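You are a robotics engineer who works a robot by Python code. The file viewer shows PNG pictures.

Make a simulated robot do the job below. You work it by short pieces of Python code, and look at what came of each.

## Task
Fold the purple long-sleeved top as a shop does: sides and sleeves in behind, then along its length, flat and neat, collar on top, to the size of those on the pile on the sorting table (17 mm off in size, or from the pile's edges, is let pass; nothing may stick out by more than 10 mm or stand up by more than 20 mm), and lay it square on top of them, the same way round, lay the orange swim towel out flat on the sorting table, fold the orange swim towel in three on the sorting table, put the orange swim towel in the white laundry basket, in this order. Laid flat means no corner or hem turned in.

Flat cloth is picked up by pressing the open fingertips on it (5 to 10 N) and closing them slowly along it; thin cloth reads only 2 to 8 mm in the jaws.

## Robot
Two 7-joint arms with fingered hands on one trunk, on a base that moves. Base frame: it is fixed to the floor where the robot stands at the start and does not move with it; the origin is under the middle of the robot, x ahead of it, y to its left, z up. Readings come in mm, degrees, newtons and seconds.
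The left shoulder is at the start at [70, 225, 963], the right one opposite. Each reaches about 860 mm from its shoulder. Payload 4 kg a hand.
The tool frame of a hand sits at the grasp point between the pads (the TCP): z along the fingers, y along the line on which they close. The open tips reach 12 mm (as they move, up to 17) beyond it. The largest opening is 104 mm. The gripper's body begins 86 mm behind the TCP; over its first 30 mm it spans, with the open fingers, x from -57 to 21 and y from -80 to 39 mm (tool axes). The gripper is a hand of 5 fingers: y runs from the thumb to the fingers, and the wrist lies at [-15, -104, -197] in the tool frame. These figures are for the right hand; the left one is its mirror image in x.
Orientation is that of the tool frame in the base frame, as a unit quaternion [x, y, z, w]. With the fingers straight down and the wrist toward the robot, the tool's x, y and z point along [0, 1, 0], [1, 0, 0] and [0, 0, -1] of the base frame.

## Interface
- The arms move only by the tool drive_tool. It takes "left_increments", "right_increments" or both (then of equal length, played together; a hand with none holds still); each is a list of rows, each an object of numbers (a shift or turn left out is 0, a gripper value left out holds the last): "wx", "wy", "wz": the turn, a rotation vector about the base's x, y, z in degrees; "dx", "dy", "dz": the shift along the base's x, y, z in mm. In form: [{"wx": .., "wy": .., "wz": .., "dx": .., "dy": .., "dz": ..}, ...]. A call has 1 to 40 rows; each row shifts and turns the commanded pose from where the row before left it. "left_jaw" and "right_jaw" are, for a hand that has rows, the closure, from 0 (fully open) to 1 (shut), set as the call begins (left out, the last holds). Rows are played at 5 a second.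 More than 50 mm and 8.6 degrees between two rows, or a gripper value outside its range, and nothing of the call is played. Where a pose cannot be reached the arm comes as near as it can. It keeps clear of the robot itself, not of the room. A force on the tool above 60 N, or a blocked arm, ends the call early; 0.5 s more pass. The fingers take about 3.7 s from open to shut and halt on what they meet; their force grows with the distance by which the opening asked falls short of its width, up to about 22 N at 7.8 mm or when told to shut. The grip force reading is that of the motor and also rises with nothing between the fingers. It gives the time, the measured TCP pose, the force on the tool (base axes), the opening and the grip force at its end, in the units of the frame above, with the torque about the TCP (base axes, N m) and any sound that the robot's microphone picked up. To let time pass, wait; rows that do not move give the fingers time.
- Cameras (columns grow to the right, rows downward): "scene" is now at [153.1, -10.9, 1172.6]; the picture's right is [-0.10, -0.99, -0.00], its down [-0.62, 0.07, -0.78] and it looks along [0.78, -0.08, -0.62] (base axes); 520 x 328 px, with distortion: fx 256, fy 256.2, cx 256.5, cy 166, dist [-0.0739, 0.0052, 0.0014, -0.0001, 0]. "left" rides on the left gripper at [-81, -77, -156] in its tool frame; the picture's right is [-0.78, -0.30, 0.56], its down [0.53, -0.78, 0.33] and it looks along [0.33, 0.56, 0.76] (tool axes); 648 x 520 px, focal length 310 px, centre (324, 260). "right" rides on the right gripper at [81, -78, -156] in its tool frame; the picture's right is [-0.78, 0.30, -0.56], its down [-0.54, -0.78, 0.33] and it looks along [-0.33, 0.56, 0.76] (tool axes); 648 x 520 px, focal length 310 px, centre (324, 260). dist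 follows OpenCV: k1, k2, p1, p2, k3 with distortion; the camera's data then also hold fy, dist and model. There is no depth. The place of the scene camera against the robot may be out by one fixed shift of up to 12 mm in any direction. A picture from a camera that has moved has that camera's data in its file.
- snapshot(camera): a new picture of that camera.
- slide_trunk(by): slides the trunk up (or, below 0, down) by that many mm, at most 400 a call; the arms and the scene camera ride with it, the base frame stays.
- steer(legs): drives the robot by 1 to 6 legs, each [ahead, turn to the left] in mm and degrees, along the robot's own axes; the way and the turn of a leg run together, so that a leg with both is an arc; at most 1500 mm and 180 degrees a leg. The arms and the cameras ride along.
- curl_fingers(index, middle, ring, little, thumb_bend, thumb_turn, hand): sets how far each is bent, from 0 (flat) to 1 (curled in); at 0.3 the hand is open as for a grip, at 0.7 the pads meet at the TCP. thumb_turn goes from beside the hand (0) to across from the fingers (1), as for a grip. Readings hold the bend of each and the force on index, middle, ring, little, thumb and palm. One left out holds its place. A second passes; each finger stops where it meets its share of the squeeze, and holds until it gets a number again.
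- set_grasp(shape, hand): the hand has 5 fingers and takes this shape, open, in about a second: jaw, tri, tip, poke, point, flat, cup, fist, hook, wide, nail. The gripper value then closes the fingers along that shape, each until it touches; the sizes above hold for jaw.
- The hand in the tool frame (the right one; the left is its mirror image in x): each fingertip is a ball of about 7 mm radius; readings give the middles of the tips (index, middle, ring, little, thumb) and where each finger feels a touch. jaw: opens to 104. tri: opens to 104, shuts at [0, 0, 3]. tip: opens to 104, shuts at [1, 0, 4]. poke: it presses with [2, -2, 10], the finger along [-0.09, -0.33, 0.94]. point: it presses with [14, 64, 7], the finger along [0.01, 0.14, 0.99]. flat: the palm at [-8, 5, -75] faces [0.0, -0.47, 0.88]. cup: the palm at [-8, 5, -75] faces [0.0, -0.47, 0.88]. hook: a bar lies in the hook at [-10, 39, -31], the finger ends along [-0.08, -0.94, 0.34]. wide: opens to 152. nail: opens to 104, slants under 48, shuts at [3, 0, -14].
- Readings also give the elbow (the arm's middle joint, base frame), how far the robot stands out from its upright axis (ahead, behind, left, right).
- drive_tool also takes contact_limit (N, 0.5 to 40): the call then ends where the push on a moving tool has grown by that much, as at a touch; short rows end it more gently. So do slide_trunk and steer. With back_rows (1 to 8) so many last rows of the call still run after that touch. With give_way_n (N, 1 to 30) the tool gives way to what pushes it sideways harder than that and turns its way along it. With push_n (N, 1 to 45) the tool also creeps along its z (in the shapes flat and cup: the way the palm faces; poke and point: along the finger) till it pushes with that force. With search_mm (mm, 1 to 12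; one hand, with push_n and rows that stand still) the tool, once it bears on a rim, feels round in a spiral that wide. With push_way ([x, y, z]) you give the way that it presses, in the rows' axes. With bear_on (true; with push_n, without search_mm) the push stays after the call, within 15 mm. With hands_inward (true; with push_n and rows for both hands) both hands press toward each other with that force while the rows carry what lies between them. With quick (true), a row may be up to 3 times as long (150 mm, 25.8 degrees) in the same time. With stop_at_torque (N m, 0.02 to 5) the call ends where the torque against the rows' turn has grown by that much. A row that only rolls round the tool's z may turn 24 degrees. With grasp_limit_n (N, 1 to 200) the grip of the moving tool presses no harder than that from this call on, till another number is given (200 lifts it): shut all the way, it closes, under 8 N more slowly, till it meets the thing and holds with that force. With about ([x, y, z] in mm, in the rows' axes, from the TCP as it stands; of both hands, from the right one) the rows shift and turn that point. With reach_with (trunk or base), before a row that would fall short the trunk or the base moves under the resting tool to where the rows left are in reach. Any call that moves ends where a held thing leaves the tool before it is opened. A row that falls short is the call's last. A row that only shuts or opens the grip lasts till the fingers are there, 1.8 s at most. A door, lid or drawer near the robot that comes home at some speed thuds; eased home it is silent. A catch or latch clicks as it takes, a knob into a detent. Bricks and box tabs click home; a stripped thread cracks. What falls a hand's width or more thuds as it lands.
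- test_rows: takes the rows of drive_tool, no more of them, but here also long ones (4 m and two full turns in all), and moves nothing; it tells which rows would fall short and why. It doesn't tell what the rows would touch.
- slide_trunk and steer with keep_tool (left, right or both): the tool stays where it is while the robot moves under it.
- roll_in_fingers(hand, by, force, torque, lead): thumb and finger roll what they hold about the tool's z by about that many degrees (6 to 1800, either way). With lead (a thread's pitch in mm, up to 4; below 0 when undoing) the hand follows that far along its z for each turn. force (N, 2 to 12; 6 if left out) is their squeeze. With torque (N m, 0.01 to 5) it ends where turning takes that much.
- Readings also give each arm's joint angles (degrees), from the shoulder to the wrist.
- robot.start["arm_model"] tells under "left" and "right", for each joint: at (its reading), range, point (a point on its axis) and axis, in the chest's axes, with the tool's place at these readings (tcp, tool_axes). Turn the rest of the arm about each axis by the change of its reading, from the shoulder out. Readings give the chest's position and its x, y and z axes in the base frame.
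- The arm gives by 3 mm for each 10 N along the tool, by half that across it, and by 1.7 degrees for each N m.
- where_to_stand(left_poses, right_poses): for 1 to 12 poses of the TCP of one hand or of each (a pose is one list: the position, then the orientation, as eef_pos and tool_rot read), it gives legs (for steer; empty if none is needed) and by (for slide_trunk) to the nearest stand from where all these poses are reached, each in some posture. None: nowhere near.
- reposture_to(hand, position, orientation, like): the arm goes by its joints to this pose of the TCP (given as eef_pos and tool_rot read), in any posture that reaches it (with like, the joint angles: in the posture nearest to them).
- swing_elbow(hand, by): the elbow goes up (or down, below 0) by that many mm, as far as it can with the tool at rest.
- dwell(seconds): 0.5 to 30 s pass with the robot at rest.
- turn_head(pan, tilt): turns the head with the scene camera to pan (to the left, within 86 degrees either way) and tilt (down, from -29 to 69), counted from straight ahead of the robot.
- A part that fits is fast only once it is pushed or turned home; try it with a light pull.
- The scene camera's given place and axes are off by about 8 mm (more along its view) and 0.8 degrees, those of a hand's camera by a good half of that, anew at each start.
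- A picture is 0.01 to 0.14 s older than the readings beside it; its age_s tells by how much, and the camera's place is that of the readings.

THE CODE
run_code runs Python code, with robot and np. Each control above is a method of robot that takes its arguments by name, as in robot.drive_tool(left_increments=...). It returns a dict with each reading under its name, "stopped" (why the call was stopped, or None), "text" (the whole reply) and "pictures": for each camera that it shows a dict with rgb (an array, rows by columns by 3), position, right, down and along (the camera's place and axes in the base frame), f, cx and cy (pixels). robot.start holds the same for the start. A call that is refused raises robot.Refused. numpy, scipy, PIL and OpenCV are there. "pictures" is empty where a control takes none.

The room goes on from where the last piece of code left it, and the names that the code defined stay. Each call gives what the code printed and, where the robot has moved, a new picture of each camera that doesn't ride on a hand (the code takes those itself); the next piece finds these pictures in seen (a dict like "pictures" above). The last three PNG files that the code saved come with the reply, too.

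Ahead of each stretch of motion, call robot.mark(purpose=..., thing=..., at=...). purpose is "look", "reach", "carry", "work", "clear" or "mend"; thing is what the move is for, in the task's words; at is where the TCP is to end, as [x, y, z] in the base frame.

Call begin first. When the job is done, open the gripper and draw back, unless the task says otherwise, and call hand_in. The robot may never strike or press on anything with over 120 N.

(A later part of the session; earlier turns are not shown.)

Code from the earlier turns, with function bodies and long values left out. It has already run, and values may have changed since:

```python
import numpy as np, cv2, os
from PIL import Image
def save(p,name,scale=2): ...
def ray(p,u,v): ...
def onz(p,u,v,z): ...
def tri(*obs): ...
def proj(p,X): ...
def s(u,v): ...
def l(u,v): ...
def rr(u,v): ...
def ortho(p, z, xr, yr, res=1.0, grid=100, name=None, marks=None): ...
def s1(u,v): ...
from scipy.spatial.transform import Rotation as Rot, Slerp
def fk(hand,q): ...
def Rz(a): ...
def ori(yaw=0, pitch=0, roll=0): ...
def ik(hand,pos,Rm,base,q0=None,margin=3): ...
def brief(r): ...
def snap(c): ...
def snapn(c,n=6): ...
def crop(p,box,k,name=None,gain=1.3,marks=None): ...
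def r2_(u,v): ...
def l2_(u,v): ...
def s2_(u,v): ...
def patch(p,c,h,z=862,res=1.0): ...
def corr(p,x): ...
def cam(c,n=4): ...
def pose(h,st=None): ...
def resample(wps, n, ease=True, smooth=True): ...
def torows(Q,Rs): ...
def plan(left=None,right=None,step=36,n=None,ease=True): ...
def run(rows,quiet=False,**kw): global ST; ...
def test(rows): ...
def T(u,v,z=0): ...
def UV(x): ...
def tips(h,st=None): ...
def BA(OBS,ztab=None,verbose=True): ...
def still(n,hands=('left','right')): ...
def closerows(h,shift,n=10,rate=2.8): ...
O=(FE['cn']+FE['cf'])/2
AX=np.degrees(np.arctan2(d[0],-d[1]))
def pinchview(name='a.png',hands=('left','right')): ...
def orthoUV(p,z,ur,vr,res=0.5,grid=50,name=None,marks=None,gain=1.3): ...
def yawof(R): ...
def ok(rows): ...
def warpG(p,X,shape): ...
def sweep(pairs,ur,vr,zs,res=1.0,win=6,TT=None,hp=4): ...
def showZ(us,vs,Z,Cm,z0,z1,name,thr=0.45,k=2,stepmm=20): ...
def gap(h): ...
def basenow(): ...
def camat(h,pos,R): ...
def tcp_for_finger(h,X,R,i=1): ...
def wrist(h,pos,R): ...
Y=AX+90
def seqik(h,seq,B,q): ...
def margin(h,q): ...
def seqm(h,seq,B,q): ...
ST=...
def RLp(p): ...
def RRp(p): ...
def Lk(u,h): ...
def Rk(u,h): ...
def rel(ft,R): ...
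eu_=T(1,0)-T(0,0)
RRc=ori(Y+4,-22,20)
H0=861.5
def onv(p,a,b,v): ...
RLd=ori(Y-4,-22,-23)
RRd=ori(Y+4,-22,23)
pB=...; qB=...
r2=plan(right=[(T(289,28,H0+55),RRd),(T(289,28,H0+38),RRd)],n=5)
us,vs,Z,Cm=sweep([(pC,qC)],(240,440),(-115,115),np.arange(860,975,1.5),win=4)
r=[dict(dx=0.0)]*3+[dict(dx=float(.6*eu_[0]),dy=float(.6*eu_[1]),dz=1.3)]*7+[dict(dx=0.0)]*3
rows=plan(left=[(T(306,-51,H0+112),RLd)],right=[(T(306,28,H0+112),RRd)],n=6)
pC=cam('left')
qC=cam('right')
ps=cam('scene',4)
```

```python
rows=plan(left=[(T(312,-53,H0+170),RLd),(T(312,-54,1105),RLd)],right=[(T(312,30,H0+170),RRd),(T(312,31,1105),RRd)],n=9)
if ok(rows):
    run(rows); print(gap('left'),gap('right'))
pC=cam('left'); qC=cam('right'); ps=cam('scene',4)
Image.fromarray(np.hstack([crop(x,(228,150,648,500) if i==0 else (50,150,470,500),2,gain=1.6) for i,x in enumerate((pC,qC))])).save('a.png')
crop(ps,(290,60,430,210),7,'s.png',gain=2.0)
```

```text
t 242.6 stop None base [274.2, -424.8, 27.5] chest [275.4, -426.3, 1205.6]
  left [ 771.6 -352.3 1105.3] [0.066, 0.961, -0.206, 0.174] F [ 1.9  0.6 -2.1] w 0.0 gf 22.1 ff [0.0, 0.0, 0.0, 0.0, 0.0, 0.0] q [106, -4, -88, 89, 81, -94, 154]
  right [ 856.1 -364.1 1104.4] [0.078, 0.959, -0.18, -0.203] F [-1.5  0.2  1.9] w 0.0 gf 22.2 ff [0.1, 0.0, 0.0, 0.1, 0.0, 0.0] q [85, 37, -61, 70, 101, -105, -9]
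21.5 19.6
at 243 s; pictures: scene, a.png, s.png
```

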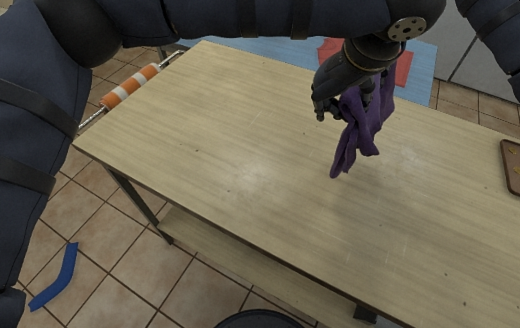

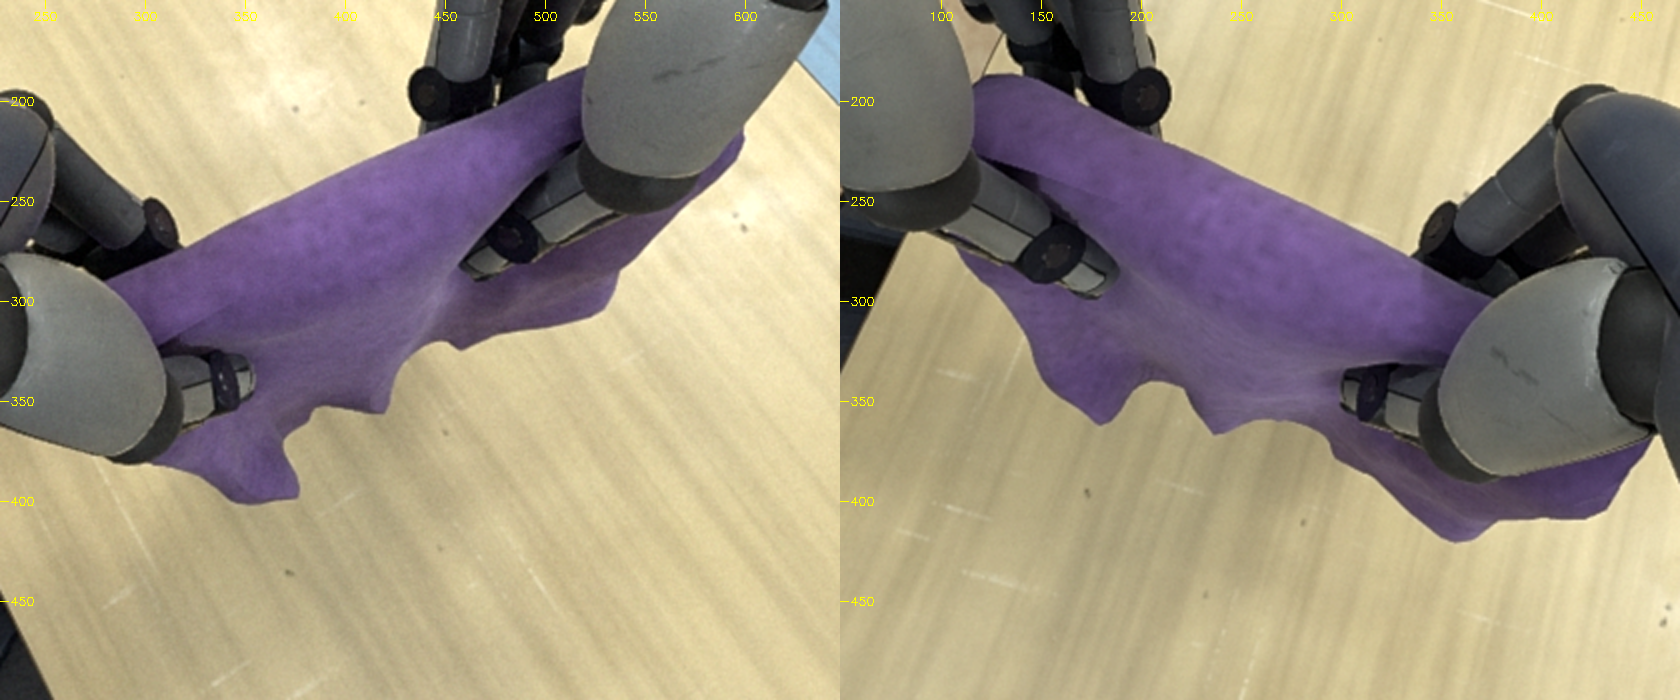

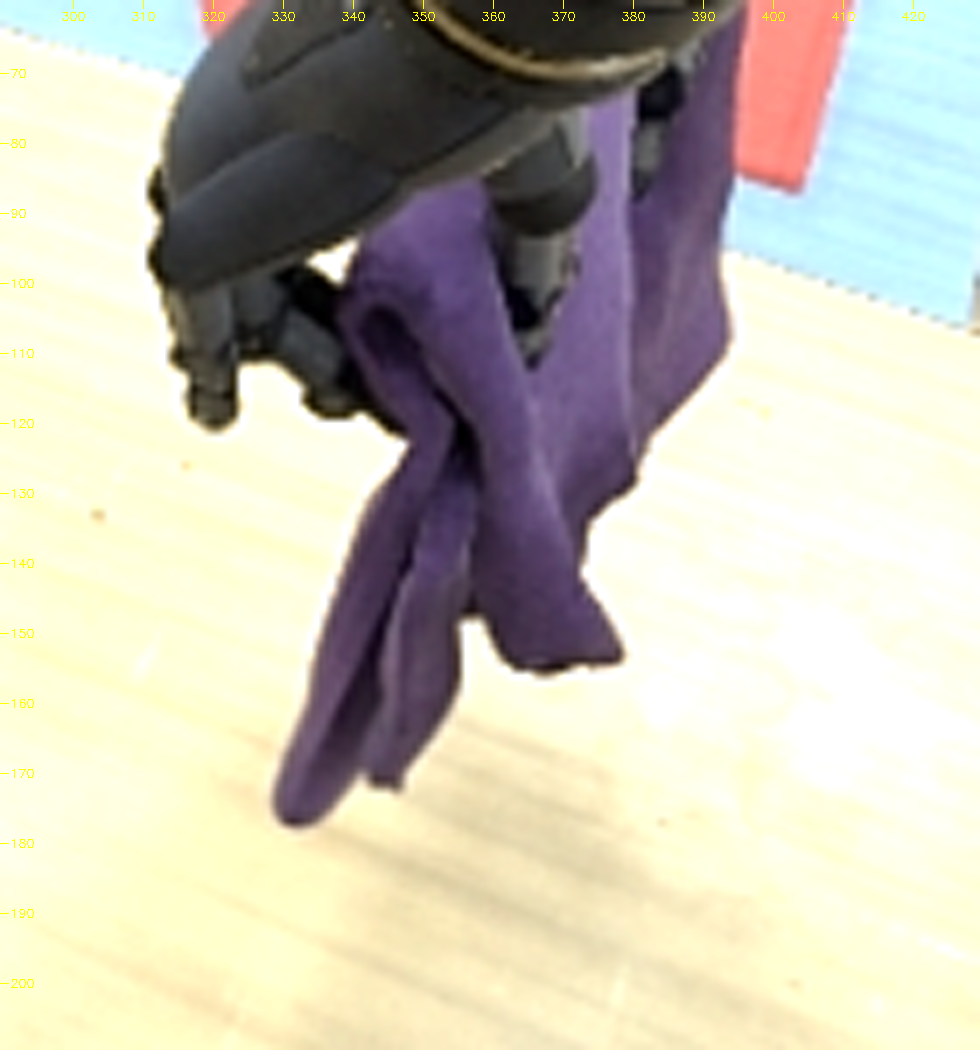

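```python
pLh,RLh=pose('left'); pRh,RRh=pose('right'); mid0=(pLh+pRh)/2; dL=pLh-mid0; dR=pRh-mid0; dL[2]=dR[2]=0
def pair(mid,yaw,dp=0):
    # both hands as one body: yaw = direction thumb->fingers, dp = extra pitch
    Q=Rz(yaw-Y); ax=Rz(yaw)@np.array([0,-1.,0]); Pm=Rot.from_rotvec(ax*np.radians(dp)).as_matrix()
    return (np.array(mid)+Q@dL,Pm@Q@RLh),(np.array(mid)+Q@dR,Pm@Q@RRh)
print(np.round(pair([0,0,0],Y,-15)[0][1]-ori(Y-4,-37,-23),2))
path=[('hover',[722,-800,1120],-87,0),('touch',[724,-865,1070],-87,0),('mid',[728,-960,1000],-87,-8),('end',[732,-1040,935],-87,-18),('out',[734,-1110,930],-87,-25)]
for y0,hd in ((-780,-45),(-780,-60),(-850,-35),(-850,-50),(-920,-30),(-920,-45)):
    B=(283,y0,hd,1205); print(y0,hd)
    print('  L',seqm('left',[(n,)+pair(m,yw,dp)[0] for n,m,yw,dp in path],B,[100,30,-88,95,81,-94,60]))
    print('  R',seqm('right',[(n,)+pair(m,yw,dp)[1] for n,m,yw,dp in path],B,[95,10,-80,90,80,-100,-100]))
```

```text
[[ 0.  0.  0.]
 [-0. -0.  0.]
 [-0.  0.  0.]]
-780 -45
  L [('hover', 0, 19, 111, 1), ('touch', 0, 29, 108, 3), ('mid', 0, 32, 93, 6), ('end', 0, 29, 67, 3), ('out', 0, 19, 28, -7)]
  R [('hover', 109, 3, 109, -168), ('touch', 93, 3, 113, -168), ('mid', 61, 3, 115, -168), ('end', 61, 3, 109, -168), ('out', 104, 3, 107, -168)]
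-780 -60
  L [('hover', 0, 10, 117, 2), ('touch', 0, 24, 117, 3), ('mid', 0, 35, 105, 7), ('end', 0, 36, 84, 8), ('out', 0, 28, 61, 4)]
  R [('hover', 164, 3, 115, -168), ('touch', 140, 3, 116, -168), ('mid', 105, 3, 111, -168), ('end', 88, 3, 100, -168), ('out', 118, 3, 97, -168)]
-850 -35
  L [('hover', 0, 16, 108, -5), ('touch', 0, 26, 106, -2), ('mid', 0, 29, 93, 2), ('end', 0, 27, 70, 1), ('out', 0, 19, 39, -6)]
  R [('hover', 84, 3, 103, -168), ('touch', 62, 3, 107, -168), ('mid', 39, 3, 116, -168), ('end', 22, 3, 114, -168), ('out', 60, 3, 115, -168)]
-850 -50
  L [('hover', 0, 10, 115, -4), ('touch', 0, 24, 116, -2), ('mid', 0, 34, 107, 4), ('end', 0, 35, 88, 6), ('out', 0, 27, 66, 4)]
  R [('hover', 156, 3, 111, -168), ('touch', 121, 3, 113, -168), ('mid', 75, 3, 112, -168), ('end', 52, 3, 106, -168), ('out', 74, 3, 104, -168)]
-920 -30
  L [('hover', 0, 13, 106, -13), ('touch', 0, 23, 106, -9), ('mid', 0, 28, 97, -1), ('end', 0, 27, 78, 0), ('out', 0, 20, 54, -2)]
  R [('hover', 105, 3, 100, -168), ('touch', 52, 3, 102, -168), ('mid', 21, 3, 111, -168), ('end', 0, 3, 114, -168), ('out', 20, 3, 116, -168)]
-920 -45
  L [('hover', 0, 5, 113, -12), ('touch', 0, 20, 116, -10), ('mid', 0, 32, 110, 0), ('end', 0, 35, 94, 4), ('out', 0, 29, 76, 5)]
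  R [('hover', 183, 3, 109, -168), ('touch', 138, 3, 111, -168), ('mid', 64, 3, 109, -168), ('end', 36, 3, 108, -168), ('out', 41, 3, 107, -168)]
at 243 s; pictures: none, as the robot has not moved
```

```python
path=[('touch',[724,-865,1070],-87,0),('hover',[722,-840,1115],-87,0),('mid',[728,-960,1000],-87,-8),('end',[732,-1040,935],-87,-18),('out',[734,-1100,930],-87,-22)]
res=[]
for x0 in (150,200,250):
  for y0 in (-760,-830,-900,-960):
    for hd in (-15,-25,-35,-45):
        B=(x0,y0,hd,1205)
        a=seqm('left',[(n,)+pair(m,yw,dp)[0] for n,m,yw,dp in path],B,[85,37,-61,70,101,-100,10])
        b=seqm('right',[(n,)+pair(m,yw,dp)[1] for n,m,yw,dp in path],B,[100,-4,-88,89,75,-94,-150])
        res.append((sum(x[1] for x in a+b),-min(x[2] for x in a+b),x0,y0,hd,[x[2] for x in a],[x[2] for x in b]))
for r in sorted(res)[:12]: print(r)
```

```text
(65, -3, 250, -960, -15, [8, 3, 12, 14, 13], [3, 3, 3, 3, 3])
(123, -3, 250, -900, -15, [10, 5, 14, 15, 3], [3, 3, 3, 3, 3])
(190, -3, 250, -900, -25, [12, 6, 15, 15, 14], [3, 3, 3, 3, 3])
(203, -3, 250, -960, -25, [11, 5, 14, 14, 13], [3, 3, 3, 3, 3])
(233, -3, 200, -960, -15, [6, 3, 13, 14, 5], [3, 3, 3, 3, 3])
(303, -3, 250, -830, -15, [12, 8, 16, 3, 3], [3, 3, 3, 3, 3])
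(309, -3, 250, -830, -25, [13, 9, 16, 16, 5], [3, 3, 3, 3, 3])
(326, -3, 200, -900, -15, [8, 3, 12, 5, 3], [3, 3, 3, 3, 3])
(328, -3, 250, -900, -35, [16, 10, 18, 17, 14], [3, 3, 3, 3, 3])
(354, -3, 200, -960, -25, [7, 3, 13, 14, 13], [3, 3, 3, 3, 3])
(357, -3, 250, -830, -35, [16, 10, 17, 16, 15], [3, 3, 3, 3, 3])
(367, -3, 200, -900, -25, [9, 3, 13, 14, 5], [3, 3, 3, 3, 3])
at 243 s; pictures: none, as the robot has not moved
```

```python
res=[]
for x0 in (200,245,283):
  for y0 in (-780,-850,-920):
    for hd in (-25,-35,-45,-55):
        B=(x0,y0,hd,1205)
        a=seqm('left',[(n,)+pair(m,yw,dp)[0] for n,m,yw,dp in path],B,[85,37,-61,70,101,-100,10])
        b=seqm('right',[(n,)+pair(m,yw,dp)[1] for n,m,yw,dp in path],B,[100,-4,-88,89,75,-94,150])
        res.append((sum(x[1] for x in a+b),-min(x[2] for x in a+b),x0,y0,hd,[x[2] for x in a],[x[2] for x in b],[x[4] for x in b]))
for r in sorted(res)[:12]: print(r)
```

```text
(0, -4, 283, -780, -45, [22, 17, 22, 20, 17], [8, 4, 17, 33, 45], [163, 163, 154, 138, 125])
(2, -3, 245, -780, -45, [19, 13, 20, 18, 16], [5, 3, 19, 32, 38], [157, 157, 153, 137, 123])
(11, -3, 245, -850, -35, [15, 10, 17, 16, 14], [4, 3, 4, 15, 28], [168, 167, 168, 157, 144])
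(14, -3, 283, -780, -35, [18, 13, 19, 18, 5], [3, 3, 13, 29, 40], [168, 168, 158, 142, 130])
(34, -3, 283, -850, -35, [18, 13, 19, 18, 16], [3, 3, 4, 16, 28], [168, 168, 168, 155, 143])
(41, -5, 245, -780, -35, [16, 11, 17, 17, 5], [7, 8, 16, 30, 43], [164, 164, 156, 141, 128])
(55, -3, 283, -780, -55, [27, 20, 28, 25, 20], [3, 3, 12, 23, 28], [158, 156, 151, 134, 118])
(62, -3, 245, -850, -25, [13, 8, 15, 16, 5], [3, 3, 5, 17, 28], [168, 168, 167, 155, 144])
(63, -3, 200, -850, -35, [12, 6, 15, 15, 5], [3, 3, 12, 22, 35], [161, 161, 160, 149, 137])
(73, -3, 200, -920, -25, [8, 3, 13, 14, 5], [3, 3, 3, 11, 20], [168, 168, 168, 161, 152])
(74, -3, 200, -780, -45, [16, 10, 17, 16, 5], [3, 3, 15, 26, 31], [151, 152, 145, 130, 116])
(75, -4, 200, -850, -25, [10, 5, 14, 5, 5], [4, 6, 8, 19, 30], [167, 166, 163, 152, 141])
at 243 s; pictures: none, as the robot has not moved
```

```python
res=[]
for x0,y0,hd in ((280,-700,-48),(280,-740,-42),(280,-740,-48),(260,-740,-44),(280,-780,-45),(260,-780,-42)):
    for cz in (1205,1280):
        B=(x0,y0,hd,cz)
        a=seqm('left',[(n,)+pair(m,yw,dp)[0] for n,m,yw,dp in path],B,[85,37,-61,70,101,-100,10])
        b=seqm('right',[(n,)+pair(m,yw,dp)[1] for n,m,yw,dp in path],B,[100,-4,-88,89,75,-94,150])
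        res.append((sum(x[1] for x in a+b),-min(x[2] for x in a+b),x0,y0,hd,cz,[x[2] for x in a],[x[2] for x in b],[x[4] for x in b]))
for r in sorted(res)[:12]: print(r)
```

```text
(0, -8, 280, -740, -48, 1205, [23, 17, 22, 20, 17], [11, 8, 25, 39, 42], [157, 157, 146, 129, 115])
(0, -6, 260, -780, -42, 1205, [19, 14, 20, 18, 13], [9, 6, 18, 33, 46], [162, 161, 153, 138, 125])
(0, -4, 280, -780, -45, 1205, [22, 16, 22, 20, 17], [8, 4, 18, 33, 45], [163, 162, 154, 138, 125])
(0, -4, 280, -780, -45, 1280, [32, 27, 30, 27, 23], [6, 4, 16, 33, 43], [166, 166, 156, 139, 124])
(7, -5, 280, -740, -48, 1280, [33, 28, 31, 27, 5], [11, 7, 23, 37, 41], [160, 161, 148, 129, 114])
(13, -5, 260, -780, -42, 1280, [29, 24, 28, 25, 5], [7, 5, 16, 33, 44], [165, 165, 155, 139, 124])
(19, -5, 280, -740, -42, 1205, [20, 15, 20, 19, 5], [10, 10, 21, 38, 48], [161, 161, 150, 133, 120])
(24, -5, 260, -740, -44, 1205, [19, 14, 20, 18, 5], [14, 10, 25, 41, 45], [157, 157, 147, 130, 116])
(28, -5, 280, -700, -48, 1205, [22, 16, 21, 19, 5], [17, 14, 31, 41, 44], [153, 153, 141, 122, 108])
(34, -5, 280, -740, -42, 1280, [29, 24, 28, 25, 5], [7, 7, 19, 38, 50], [164, 165, 153, 134, 118])
(38, -5, 260, -740, -44, 1280, [28, 24, 27, 25, 5], [11, 10, 23, 39, 43], [160, 161, 149, 130, 115])
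(42, -5, 280, -700, -48, 1280, [31, 26, 29, 26, 5], [15, 14, 29, 40, 42], [156, 157, 143, 122, 105])
at 243 s; pictures: none, as the robot has not moved
```

```python
def pairplan(keys,n):
    # keys: list of (mid,yaw,dp); dense waypoints so the hands keep their distance
    L=[];R=[]
    for (m0,y0,d0),(m1,y1,d1) in zip(keys[:-1],keys[1:]):
        for t in np.linspace(0,1,9)[1:]:
            a,b=pair(np.array(m0)*(1-t)+np.array(m1)*t,y0*(1-t)+y1*t,d0*(1-t)+d1*t); L.append(a);R.append(b)
    K=len(L); out={}
    s_=np.linspace(0,1,n+1); s_=0.5*s_+0.5*(3*s_**2-2*s_**3)
    for h,W in (('left',L),('right',R)):
        W=[pose(h)]+W; P=np.array([w[0] for w in W]); sl=Slerp(np.arange(K+1),Rot.from_matrix([w[1] for w in W]))
        ps_=np.stack([np.interp(s_*K,np.arange(K+1),P[:,i]) for i in range(3)],1); Rs_=sl(np.clip(s_*K,0,K)).as_matrix()
        rows=[]
        for i in range(n):
            d=ps_[i+1]-ps_[i]; w=np.degrees(Rot.from_matrix(Rs_[i+1]@Rs_[i].T).as_rotvec())
            rows.append(dict(dx=float(d[0]),dy=float(d[1]),dz=float(d[2]),wx=float(w[0]),wy=float(w[1]),wz=float(w[2])))
        out[h+'_increments']=rows
    return out
from scipy.spatial.transform import Slerp
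dL*=0.98; dR*=0.98
m1=[274.2+480*np.cos(np.radians(30)),-424.8+480*np.sin(np.radians(30)),1115]
rows=pairplan([(mid0,Y,0),(m1,27.5,0)],14)
if ok(rows):
    run(rows); print(gap('left'),gap('right'))
    ps=cam('scene',3); crop(ps,(130,0,390,260),4,'s.png',gain=1.6)
```

```text
t 247.8 stop None base [274.2, -424.8, 27.5] chest [275.0, -425.8, 1205.6]
  left [ 669.8 -146.9 1115.1] [0.498, 0.823, -0.264, 0.062] F [ 2.2 -1.1 -2.2] w 0.0 gf 22.3 ff [0.0, 0.0, 0.1, 0.1, 0.0, 0.0] q [97, 42, -79, 109, 93, -79, 76]
  right [ 709.3 -221.  1115.5] [0.503, 0.821, -0.067, -0.261] F [1.3 1.2 0.1] w 0.0 gf 21.8 ff [0.0, 0.0, 0.0, 0.1, 0.1, 0.0] q [86, 31, -65, 106, 84, -90, 80]
21.1 19.0
at 248 s; pictures: scene, s.png
```

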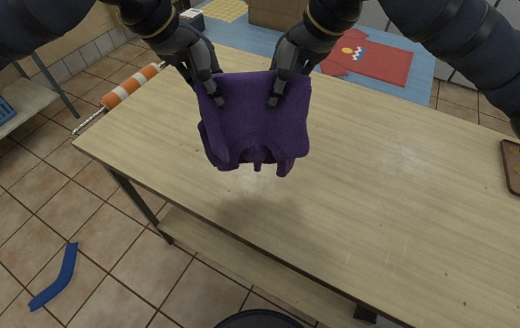

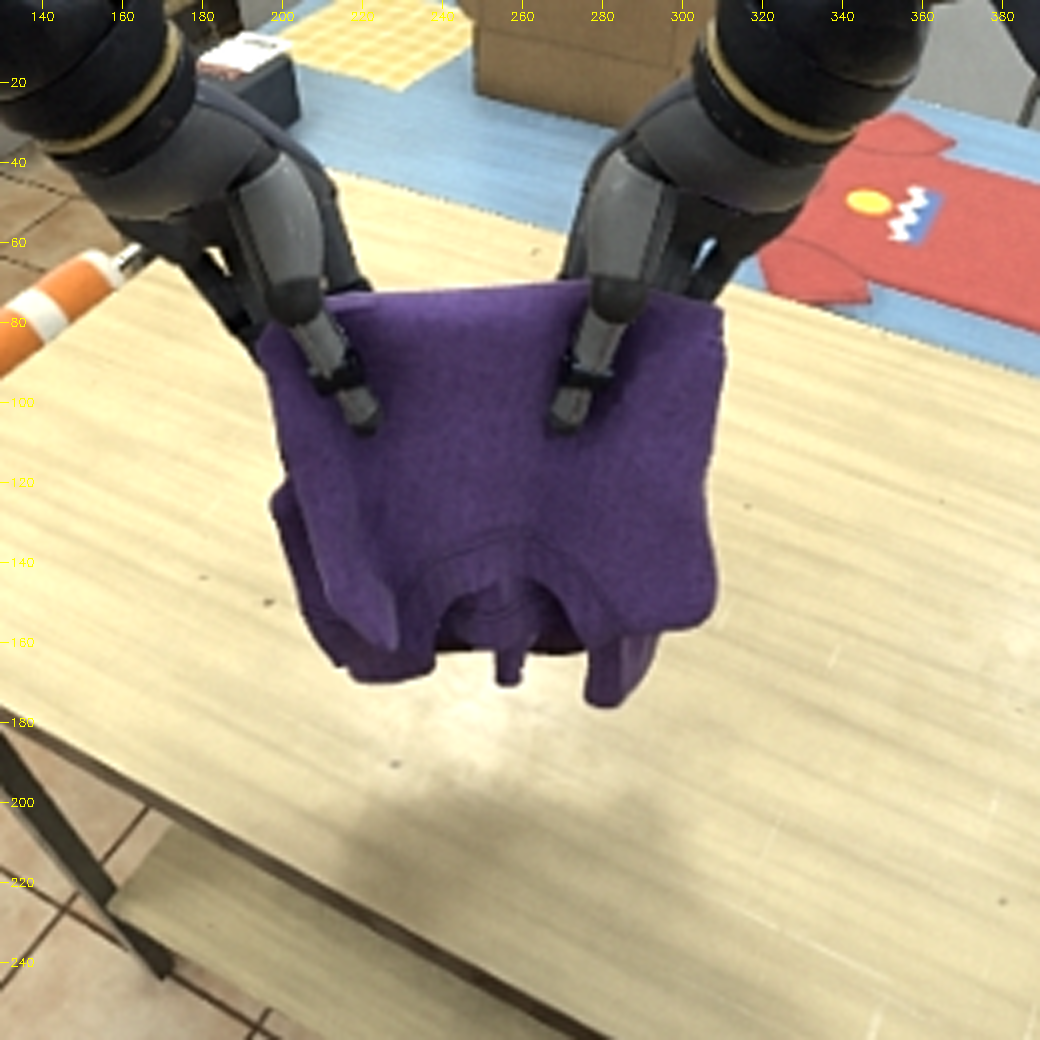

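```python
bx,by,bh=ST['robot x, y, heading']
tx,ty,th=278,-752,-46
d=np.hypot(tx-bx,ty-by); a=np.degrees(np.arctan2(ty-by,tx-bx)); print(d,a)
ST=robot.steer(legs=[[0,float(a-bh)],[float(d),0]]); brief(ST)
bh=ST['robot x, y, heading'][2]
s1=cam('scene',3)
if not ST['stopped']:
    ST=robot.steer(legs=[[0,float(th-bh)]]); brief(ST)
print(gap('left'),gap('right'))
ps=cam('scene',6); pC=cam('left'); qC=cam('right')
save(ps,'s.png',2)
Image.fromarray(np.hstack([np.clip(x['rgb']*1.3,0,255).astype(np.uint8) for x in (pC,qC)])).save('a.png')
```

```text
327.222065270666 -89.33461438194009
t 257.9 stop None base [274.1, -750.2, -90.2] chest [273.7, -751.6, 1205.6]
  left [  337.6 -1230.3  1113.4] [0.962, 0.002, -0.19, -0.196] F [-1.6 -0.2 -2.2] w 0.0 gf 22.2 ff [0.1, 0.1, 0.1, 0.0, 0.1, 0.1] q [97, 42, -78, 109, 93, -80, 76]
  right [  253.6 -1231.3  1113.9] [0.962, -0.009, 0.189, -0.195] F [ 0.7 -2.3  0.4] w 0.0 gf 22.1 ff [0.0, 0.0, 0.0, 0.0, 0.0, 0.1] q [86, 31, -65, 106, 84, -90, 81]
t 260.8 stop None base [274.1, -749.7, -45.3] chest [273.2, -748.1, 1205.6]
  left [  657.7 -1041.   1115.4] [0.889, 0.37, -0.249, -0.106] F [-1.8 -1.5 -2.5] w 0.0 gf 21.9 ff [0.0, 0.0, 0.1, 0.0, 0.0, 0.1] q [97, 42, -78, 109, 93, -80, 76]
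  right [  599.1 -1101.2  1115. ] [0.893, 0.36, 0.102, -0.251] F [1.7 0.7 1.2] w 0.0 gf 22.2 ff [0.0, 0.0, 0.0, 0.0, 0.0, 0.0] q [86, 31, -65, 106, 84, -90, 81]
22.7 17.9
at 261 s; pictures: scene, s.png, a.png
```

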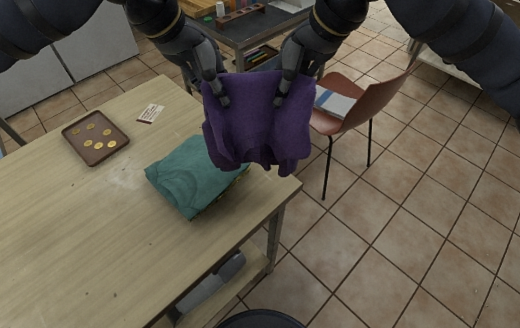

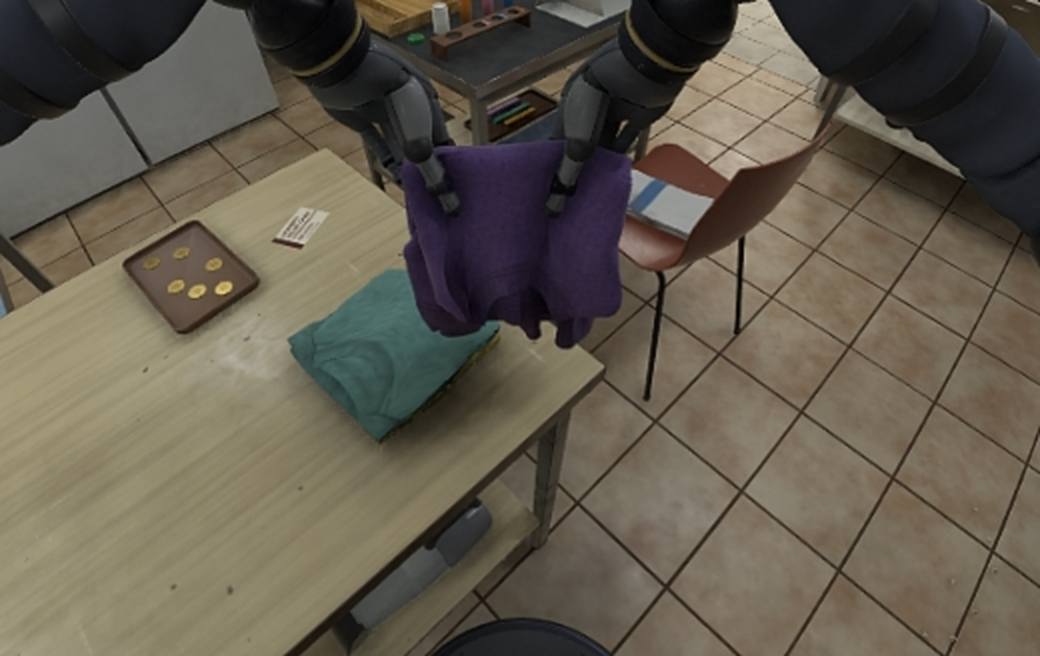

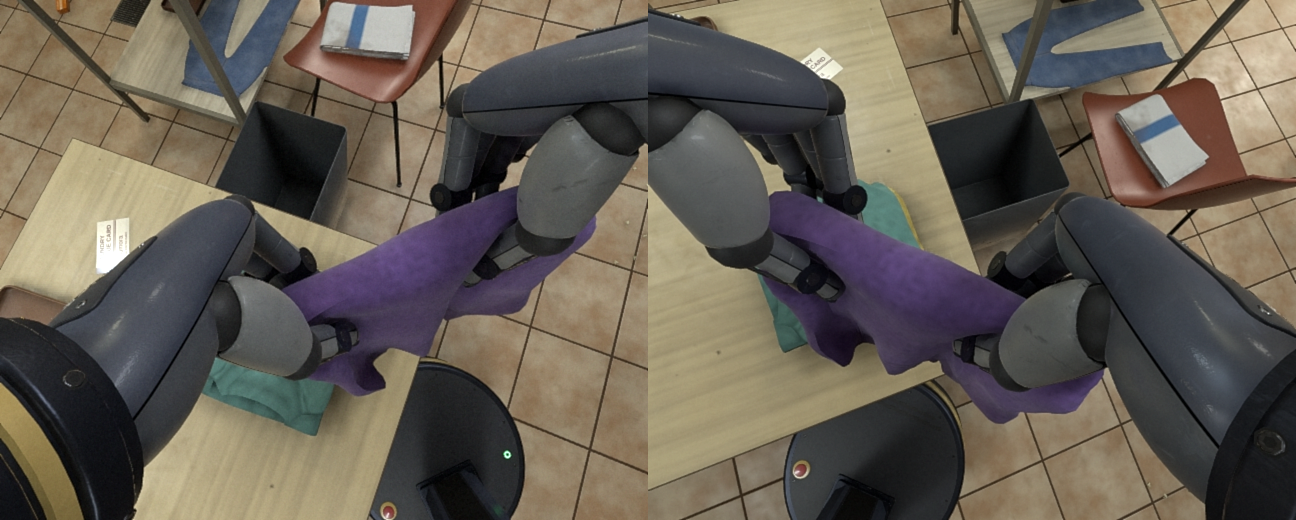

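```python
S_a,L_a,R_a=ps,pC,qC
mid1=(pose('left')[0]+pose('right')[0])/2; yw1=ST['robot x, y, heading'][2]
print(mid1,yw1, np.abs(pair(mid1,yw1)[0][1]-pose('left')[1]).max())
rows=pairplan([(mid1,yw1,0),([722,-835,1112],-87,0)],14)
if ok(rows):
    run(rows); print(gap('left'),gap('right'))
    S_b=cam('scene',6); L_b=cam('left'); R_b=cam('right')
    save(S_b,'s.png',2)
    Image.fromarray(np.hstack([np.clip(x['rgb']*1.3,0,255).astype(np.uint8) for x in (L_b,R_b)])).save('a.png')
    ims=[]
    for x in (S_a,S_b,L_a,L_b,R_b,s1):
        ortho(x,885,(590,870),(-1130,-830),res=0.6,grid=50,name='t.png'); ims.append(np.clip(np.array(Image.open('t.png'))*1.3,0,255).astype(np.uint8))
    Image.fromarray(np.vstack([np.hstack(ims[:3]),np.hstack(ims[3:])])).save('b.png')
```

```text
[  628.4 -1071.1  1115.2] -45.3 0.002708104022544844
t 266.2 stop None base [274.1, -749.7, -45.3] chest [273.8, -747.8, 1205.6]
  left [ 763.5 -832.4 1111.5] [0.962, 0.03, -0.196, -0.187] F [-0.8 -0.6 -1.1] w 0.0 gf 22.4 ff [0.1, 0.0, 0.1, 0.1, 0.0, 0.0] q [90, 70, -71, 105, 116, -94, 6]
  right [ 680.8 -837.1 1112. ] [0.963, 0.018, 0.183, -0.199] F [ 3.3  0.2 -0.1] w 0.0 gf 21.8 ff [0.0, 0.0, 0.0, 0.0, 0.1, 0.0] q [115, -14, -87, 96, 89, -89, 160]
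20.3 16.4
at 267 s; pictures: scene, a.png, t.png, b.png
```

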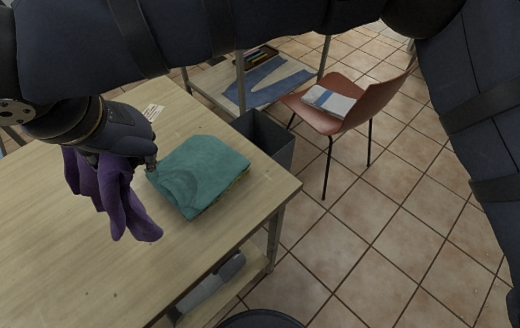

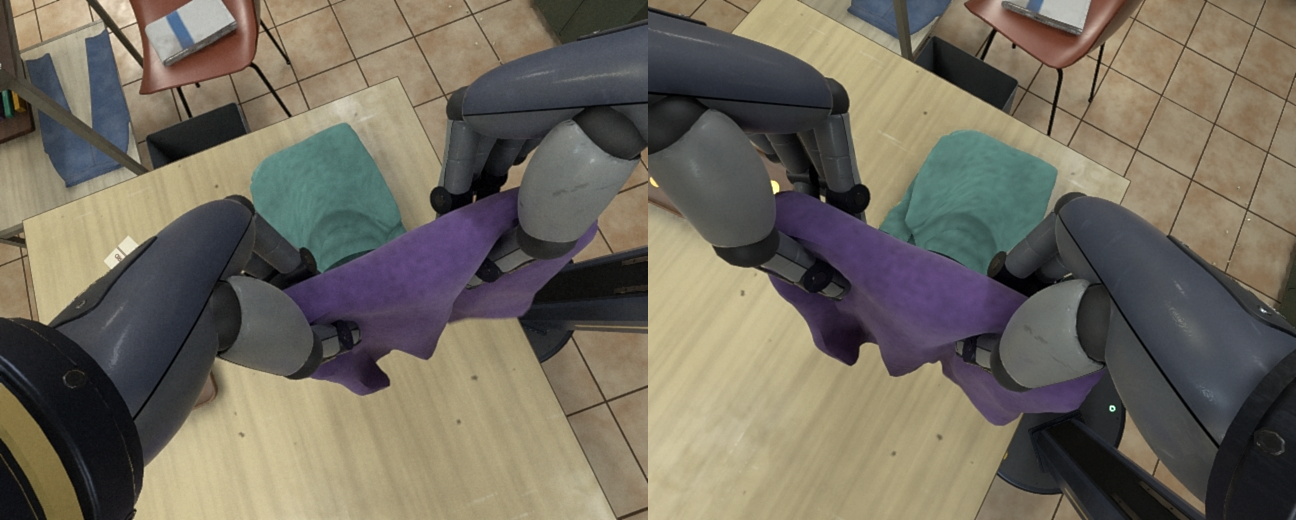

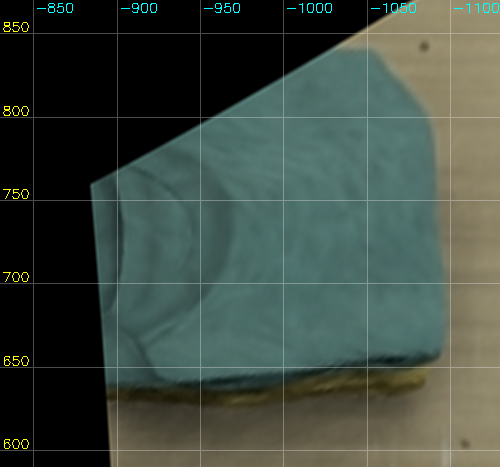

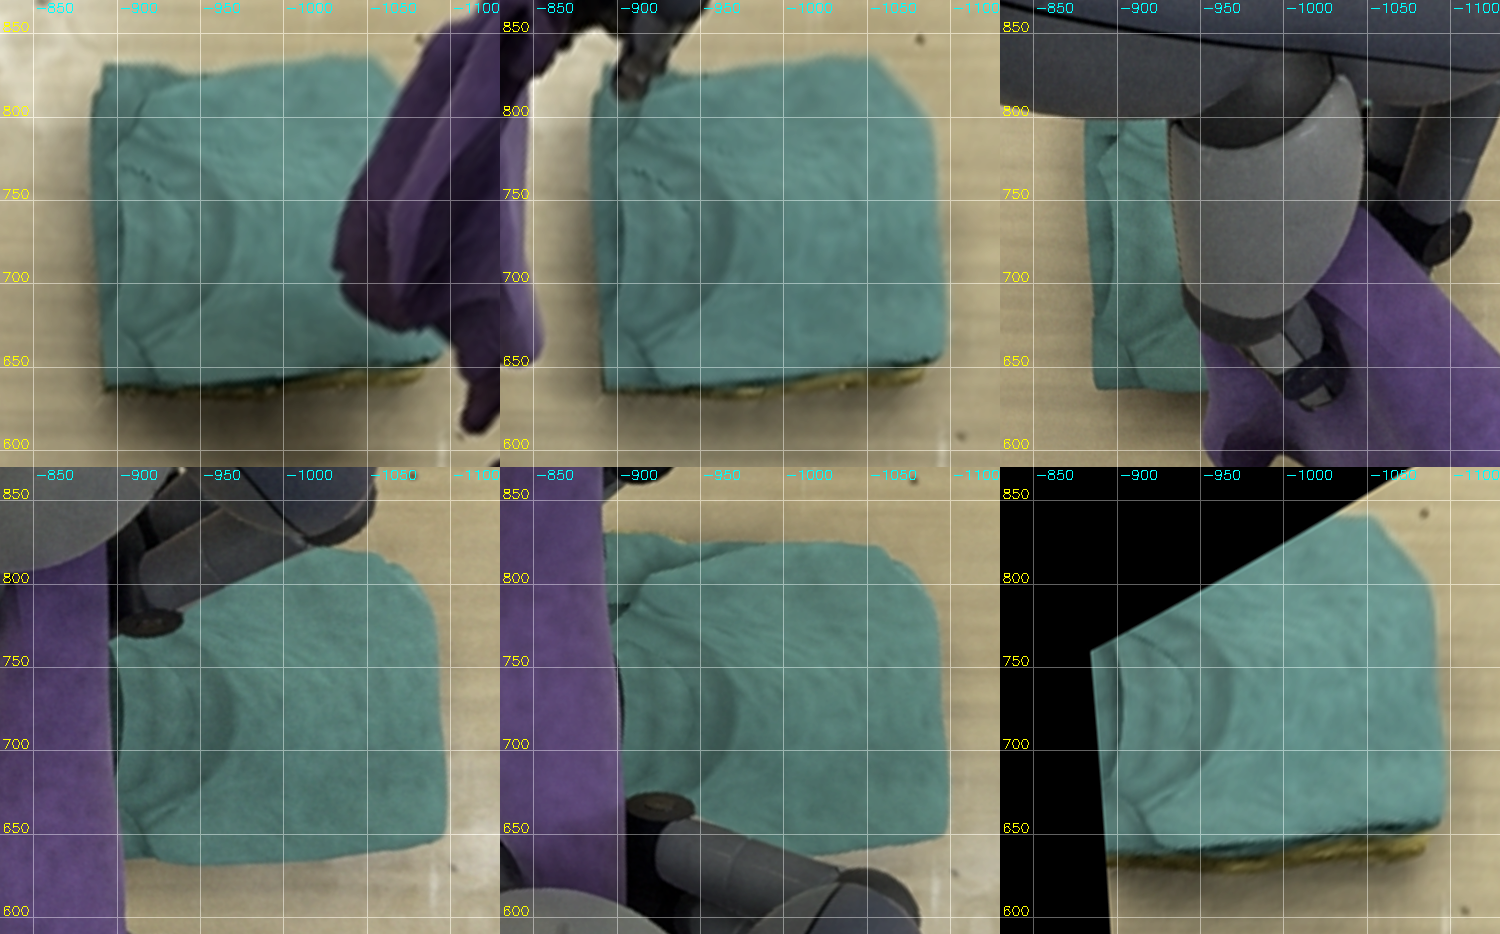

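```python
crop(S_b,(40,110,270,260),6,'s.png',gain=2.0)
PO=np.array([727.,-880.]); PAX=3.0
def P(a,b,z=0):
    c,s_=np.cos(np.radians(PAX)),np.sin(np.radians(PAX))
    return np.array([PO[0]+a*s_+b*c,PO[1]-a*c+b*s_,z])
def AB(x):
    c,s_=np.cos(np.radians(PAX)),np.sin(np.radians(PAX)); d=np.array(x)[...,:2]-PO
    return np.stack([d@[s_,-c],d@[c,s_]],-1)
O_top,AX_top=O,AX
O,AX=PO,PAX     # T/UV now refer to the pile
us,vs,Z,Cm=sweep([(L_b,R_b),(L_b,S_b),(R_b,S_b),(S_b,s1)],(-20,240),(-120,120),np.arange(860,925,1.0),win=6)
showZ(us,vs,Z,Cm,861.5,921.5,'a.png',thr=0.3,k=4,stepmm=12)
ims=[orthoUV(x,z,(-20,240),(-120,120),res=0.5,grid=25,gain=1.5) for z in (885,898) for x in (S_b,L_b,R_b)]
Image.fromarray(np.vstack([np.hstack(ims[:3]),np.hstack(ims[3:])])).save('b.png')
print([np.r_[UV(x['position']),x['position'][2]-H0].round() for x in (S_b,L_b,R_b,L_a)])
```

```text
[array([ -61., -354.,  538.]), array([-56.,  29., 446.]), array([-55., -29., 438.]), array([156., -90., 450.])]
at 267 s; pictures: s.png, a.png, b.png
```

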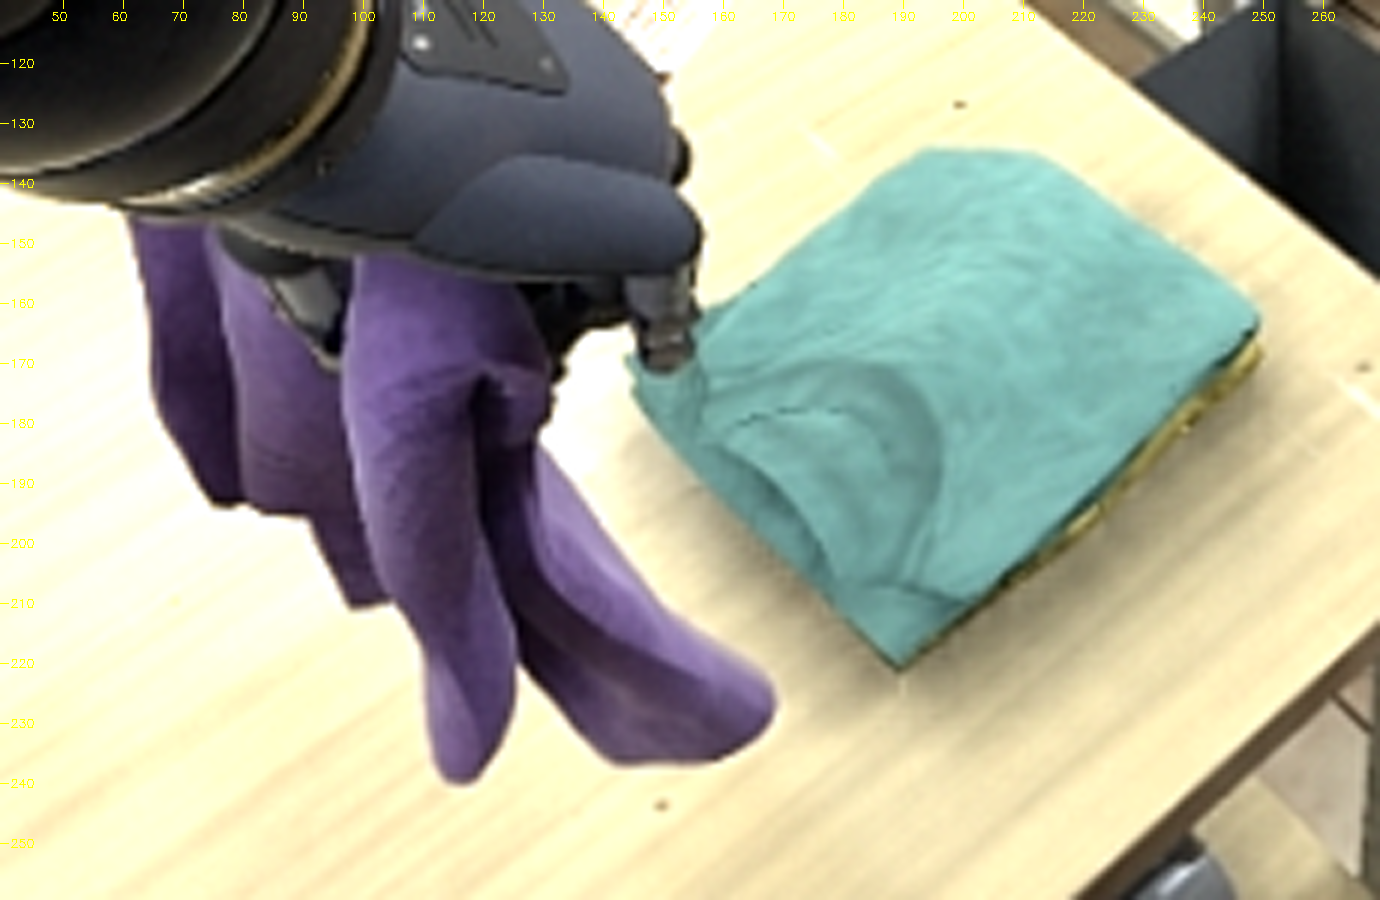

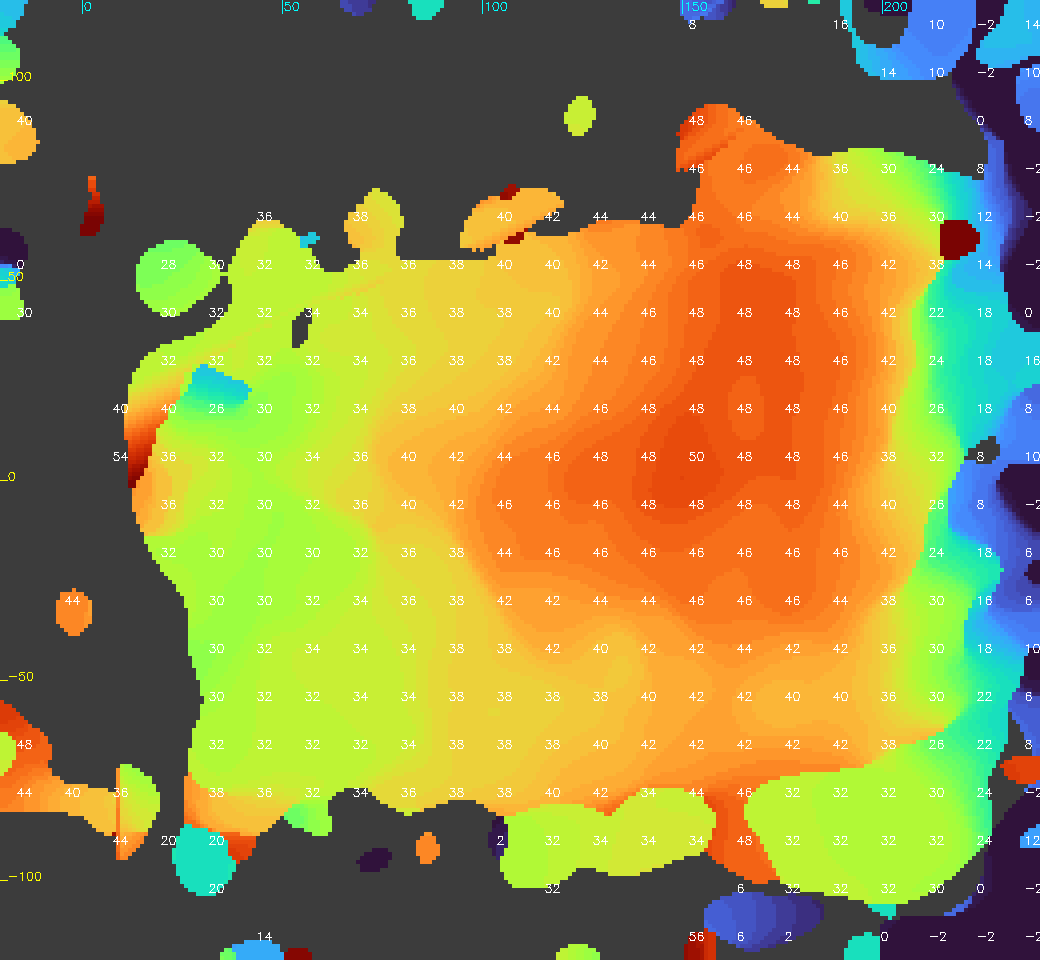

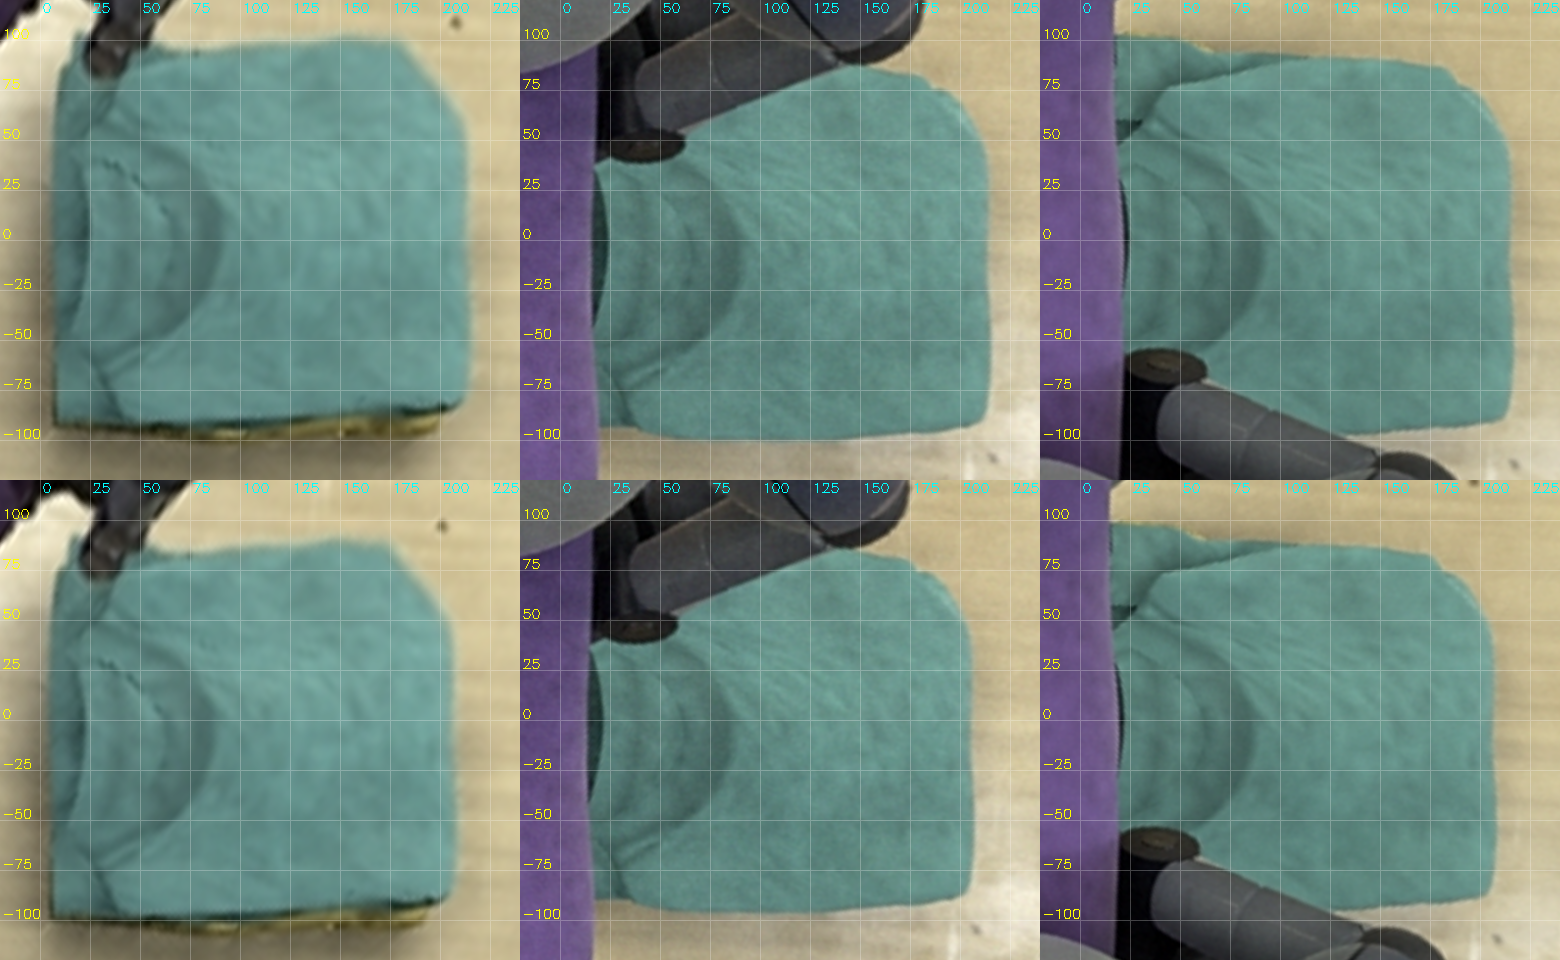

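```python
ev_=T(0,1)-T(0,0); eu_=T(1,0)-T(0,0)
print('TCPs',UV(pose('left')[0]),UV(pose('right')[0]),pose('right')[0][2]-H0)
for nm,a,b in (('hem crease',167,228),('hem crease2',160,236),('flap end',141,237),('near shoulder',116,240),('near nose',121,172),('far collar',99,211)):
    print(nm,[(v,onv(S_b,a,b,v).tolist()) for v in (-100,-85,-70,-50)])
crop(S_a,(190,60,330,190),8,'s.png',gain=2.2)
print(UV(tips('left')).round().tolist(),UV(tips('right')).round().tolist())
# hem as seen from the front in the earlier picture, in the plane below the grip
def onplane(p,a,b,X0,n):
    o,d=ray(p,a,b); return o+d*((X0-o)@n)/(d@n)
n_=np.array([np.cos(np.radians(yw1)),np.sin(np.radians(yw1)),0]); t_=np.array([-n_[1],n_[0],0])
for nm,a,b in (('hemL',213,163),('hemM',255,161),('hemR',293,167),('noseL',201,84),('noseR',315,79),('edgeL',203,128),('edgeR',311,130)):
    for off in (0,-20):
        X=onplane(S_a,a,b,mid1+n_*off,n_); print(nm,off,round((X-mid1)@t_),round(X[2]-mid1[2]),end=' | ')
    print()
```

```text
TCPs [-45.6  38.9] [-45.3 -43.9] 250.5
hem crease [(-100, [-38.0, 80.0]), (-85, [-37.0, 53.0]), (-70, [-35.0, 26.0]), (-50, [-34.0, -10.0])]
hem crease2 [(-100, [-57.0, 75.0]), (-85, [-56.0, 48.0]), (-70, [-56.0, 20.0]), (-50, [-56.0, -16.0])]
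flap end [(-100, [-81.0, 117.0]), (-85, [-82.0, 92.0]), (-70, [-83.0, 67.0]), (-50, [-85.0, 34.0])]
near shoulder [(-100, [-109.0, 159.0]), (-85, [-112.0, 136.0]), (-70, [-115.0, 114.0]), (-50, [-119.0, 84.0])]
near nose [(-100, [-43.0, 273.0]), (-85, [-42.0, 257.0]), (-70, [-41.0, 242.0]), (-50, [-39.0, 221.0])]
far collar [(-100, [-94.0, 238.0]), (-85, [-96.0, 220.0]), (-70, [-98.0, 202.0]), (-50, [-101.0, 179.0])]
[[-43.0, 31.0], [-47.0, 49.0], [-48.0, 64.0], [-6.0, 79.0], [-61.0, 34.0]] [[-44.0, -38.0], [-47.0, -54.0], [-47.0, -68.0], [-8.0, -85.0], [-60.0, -49.0]]
hemL 0 85 -184 | hemL -20 79 -157 | 
hemM 0 -11 -176 | hemM -20 -11 -150 | 
hemR 0 -99 -199 | hemR -20 -94 -171 | 
noseL 0 74 31 | noseL -20 69 46 | 
noseR 0 -108 40 | noseR -20 -103 54 | 
edgeL 0 88 -70 | edgeL -20 82 -50 | 
edgeR 0 -121 -76 | edgeR -20 -115 -55 |
at 267 s; pictures: s.png
```

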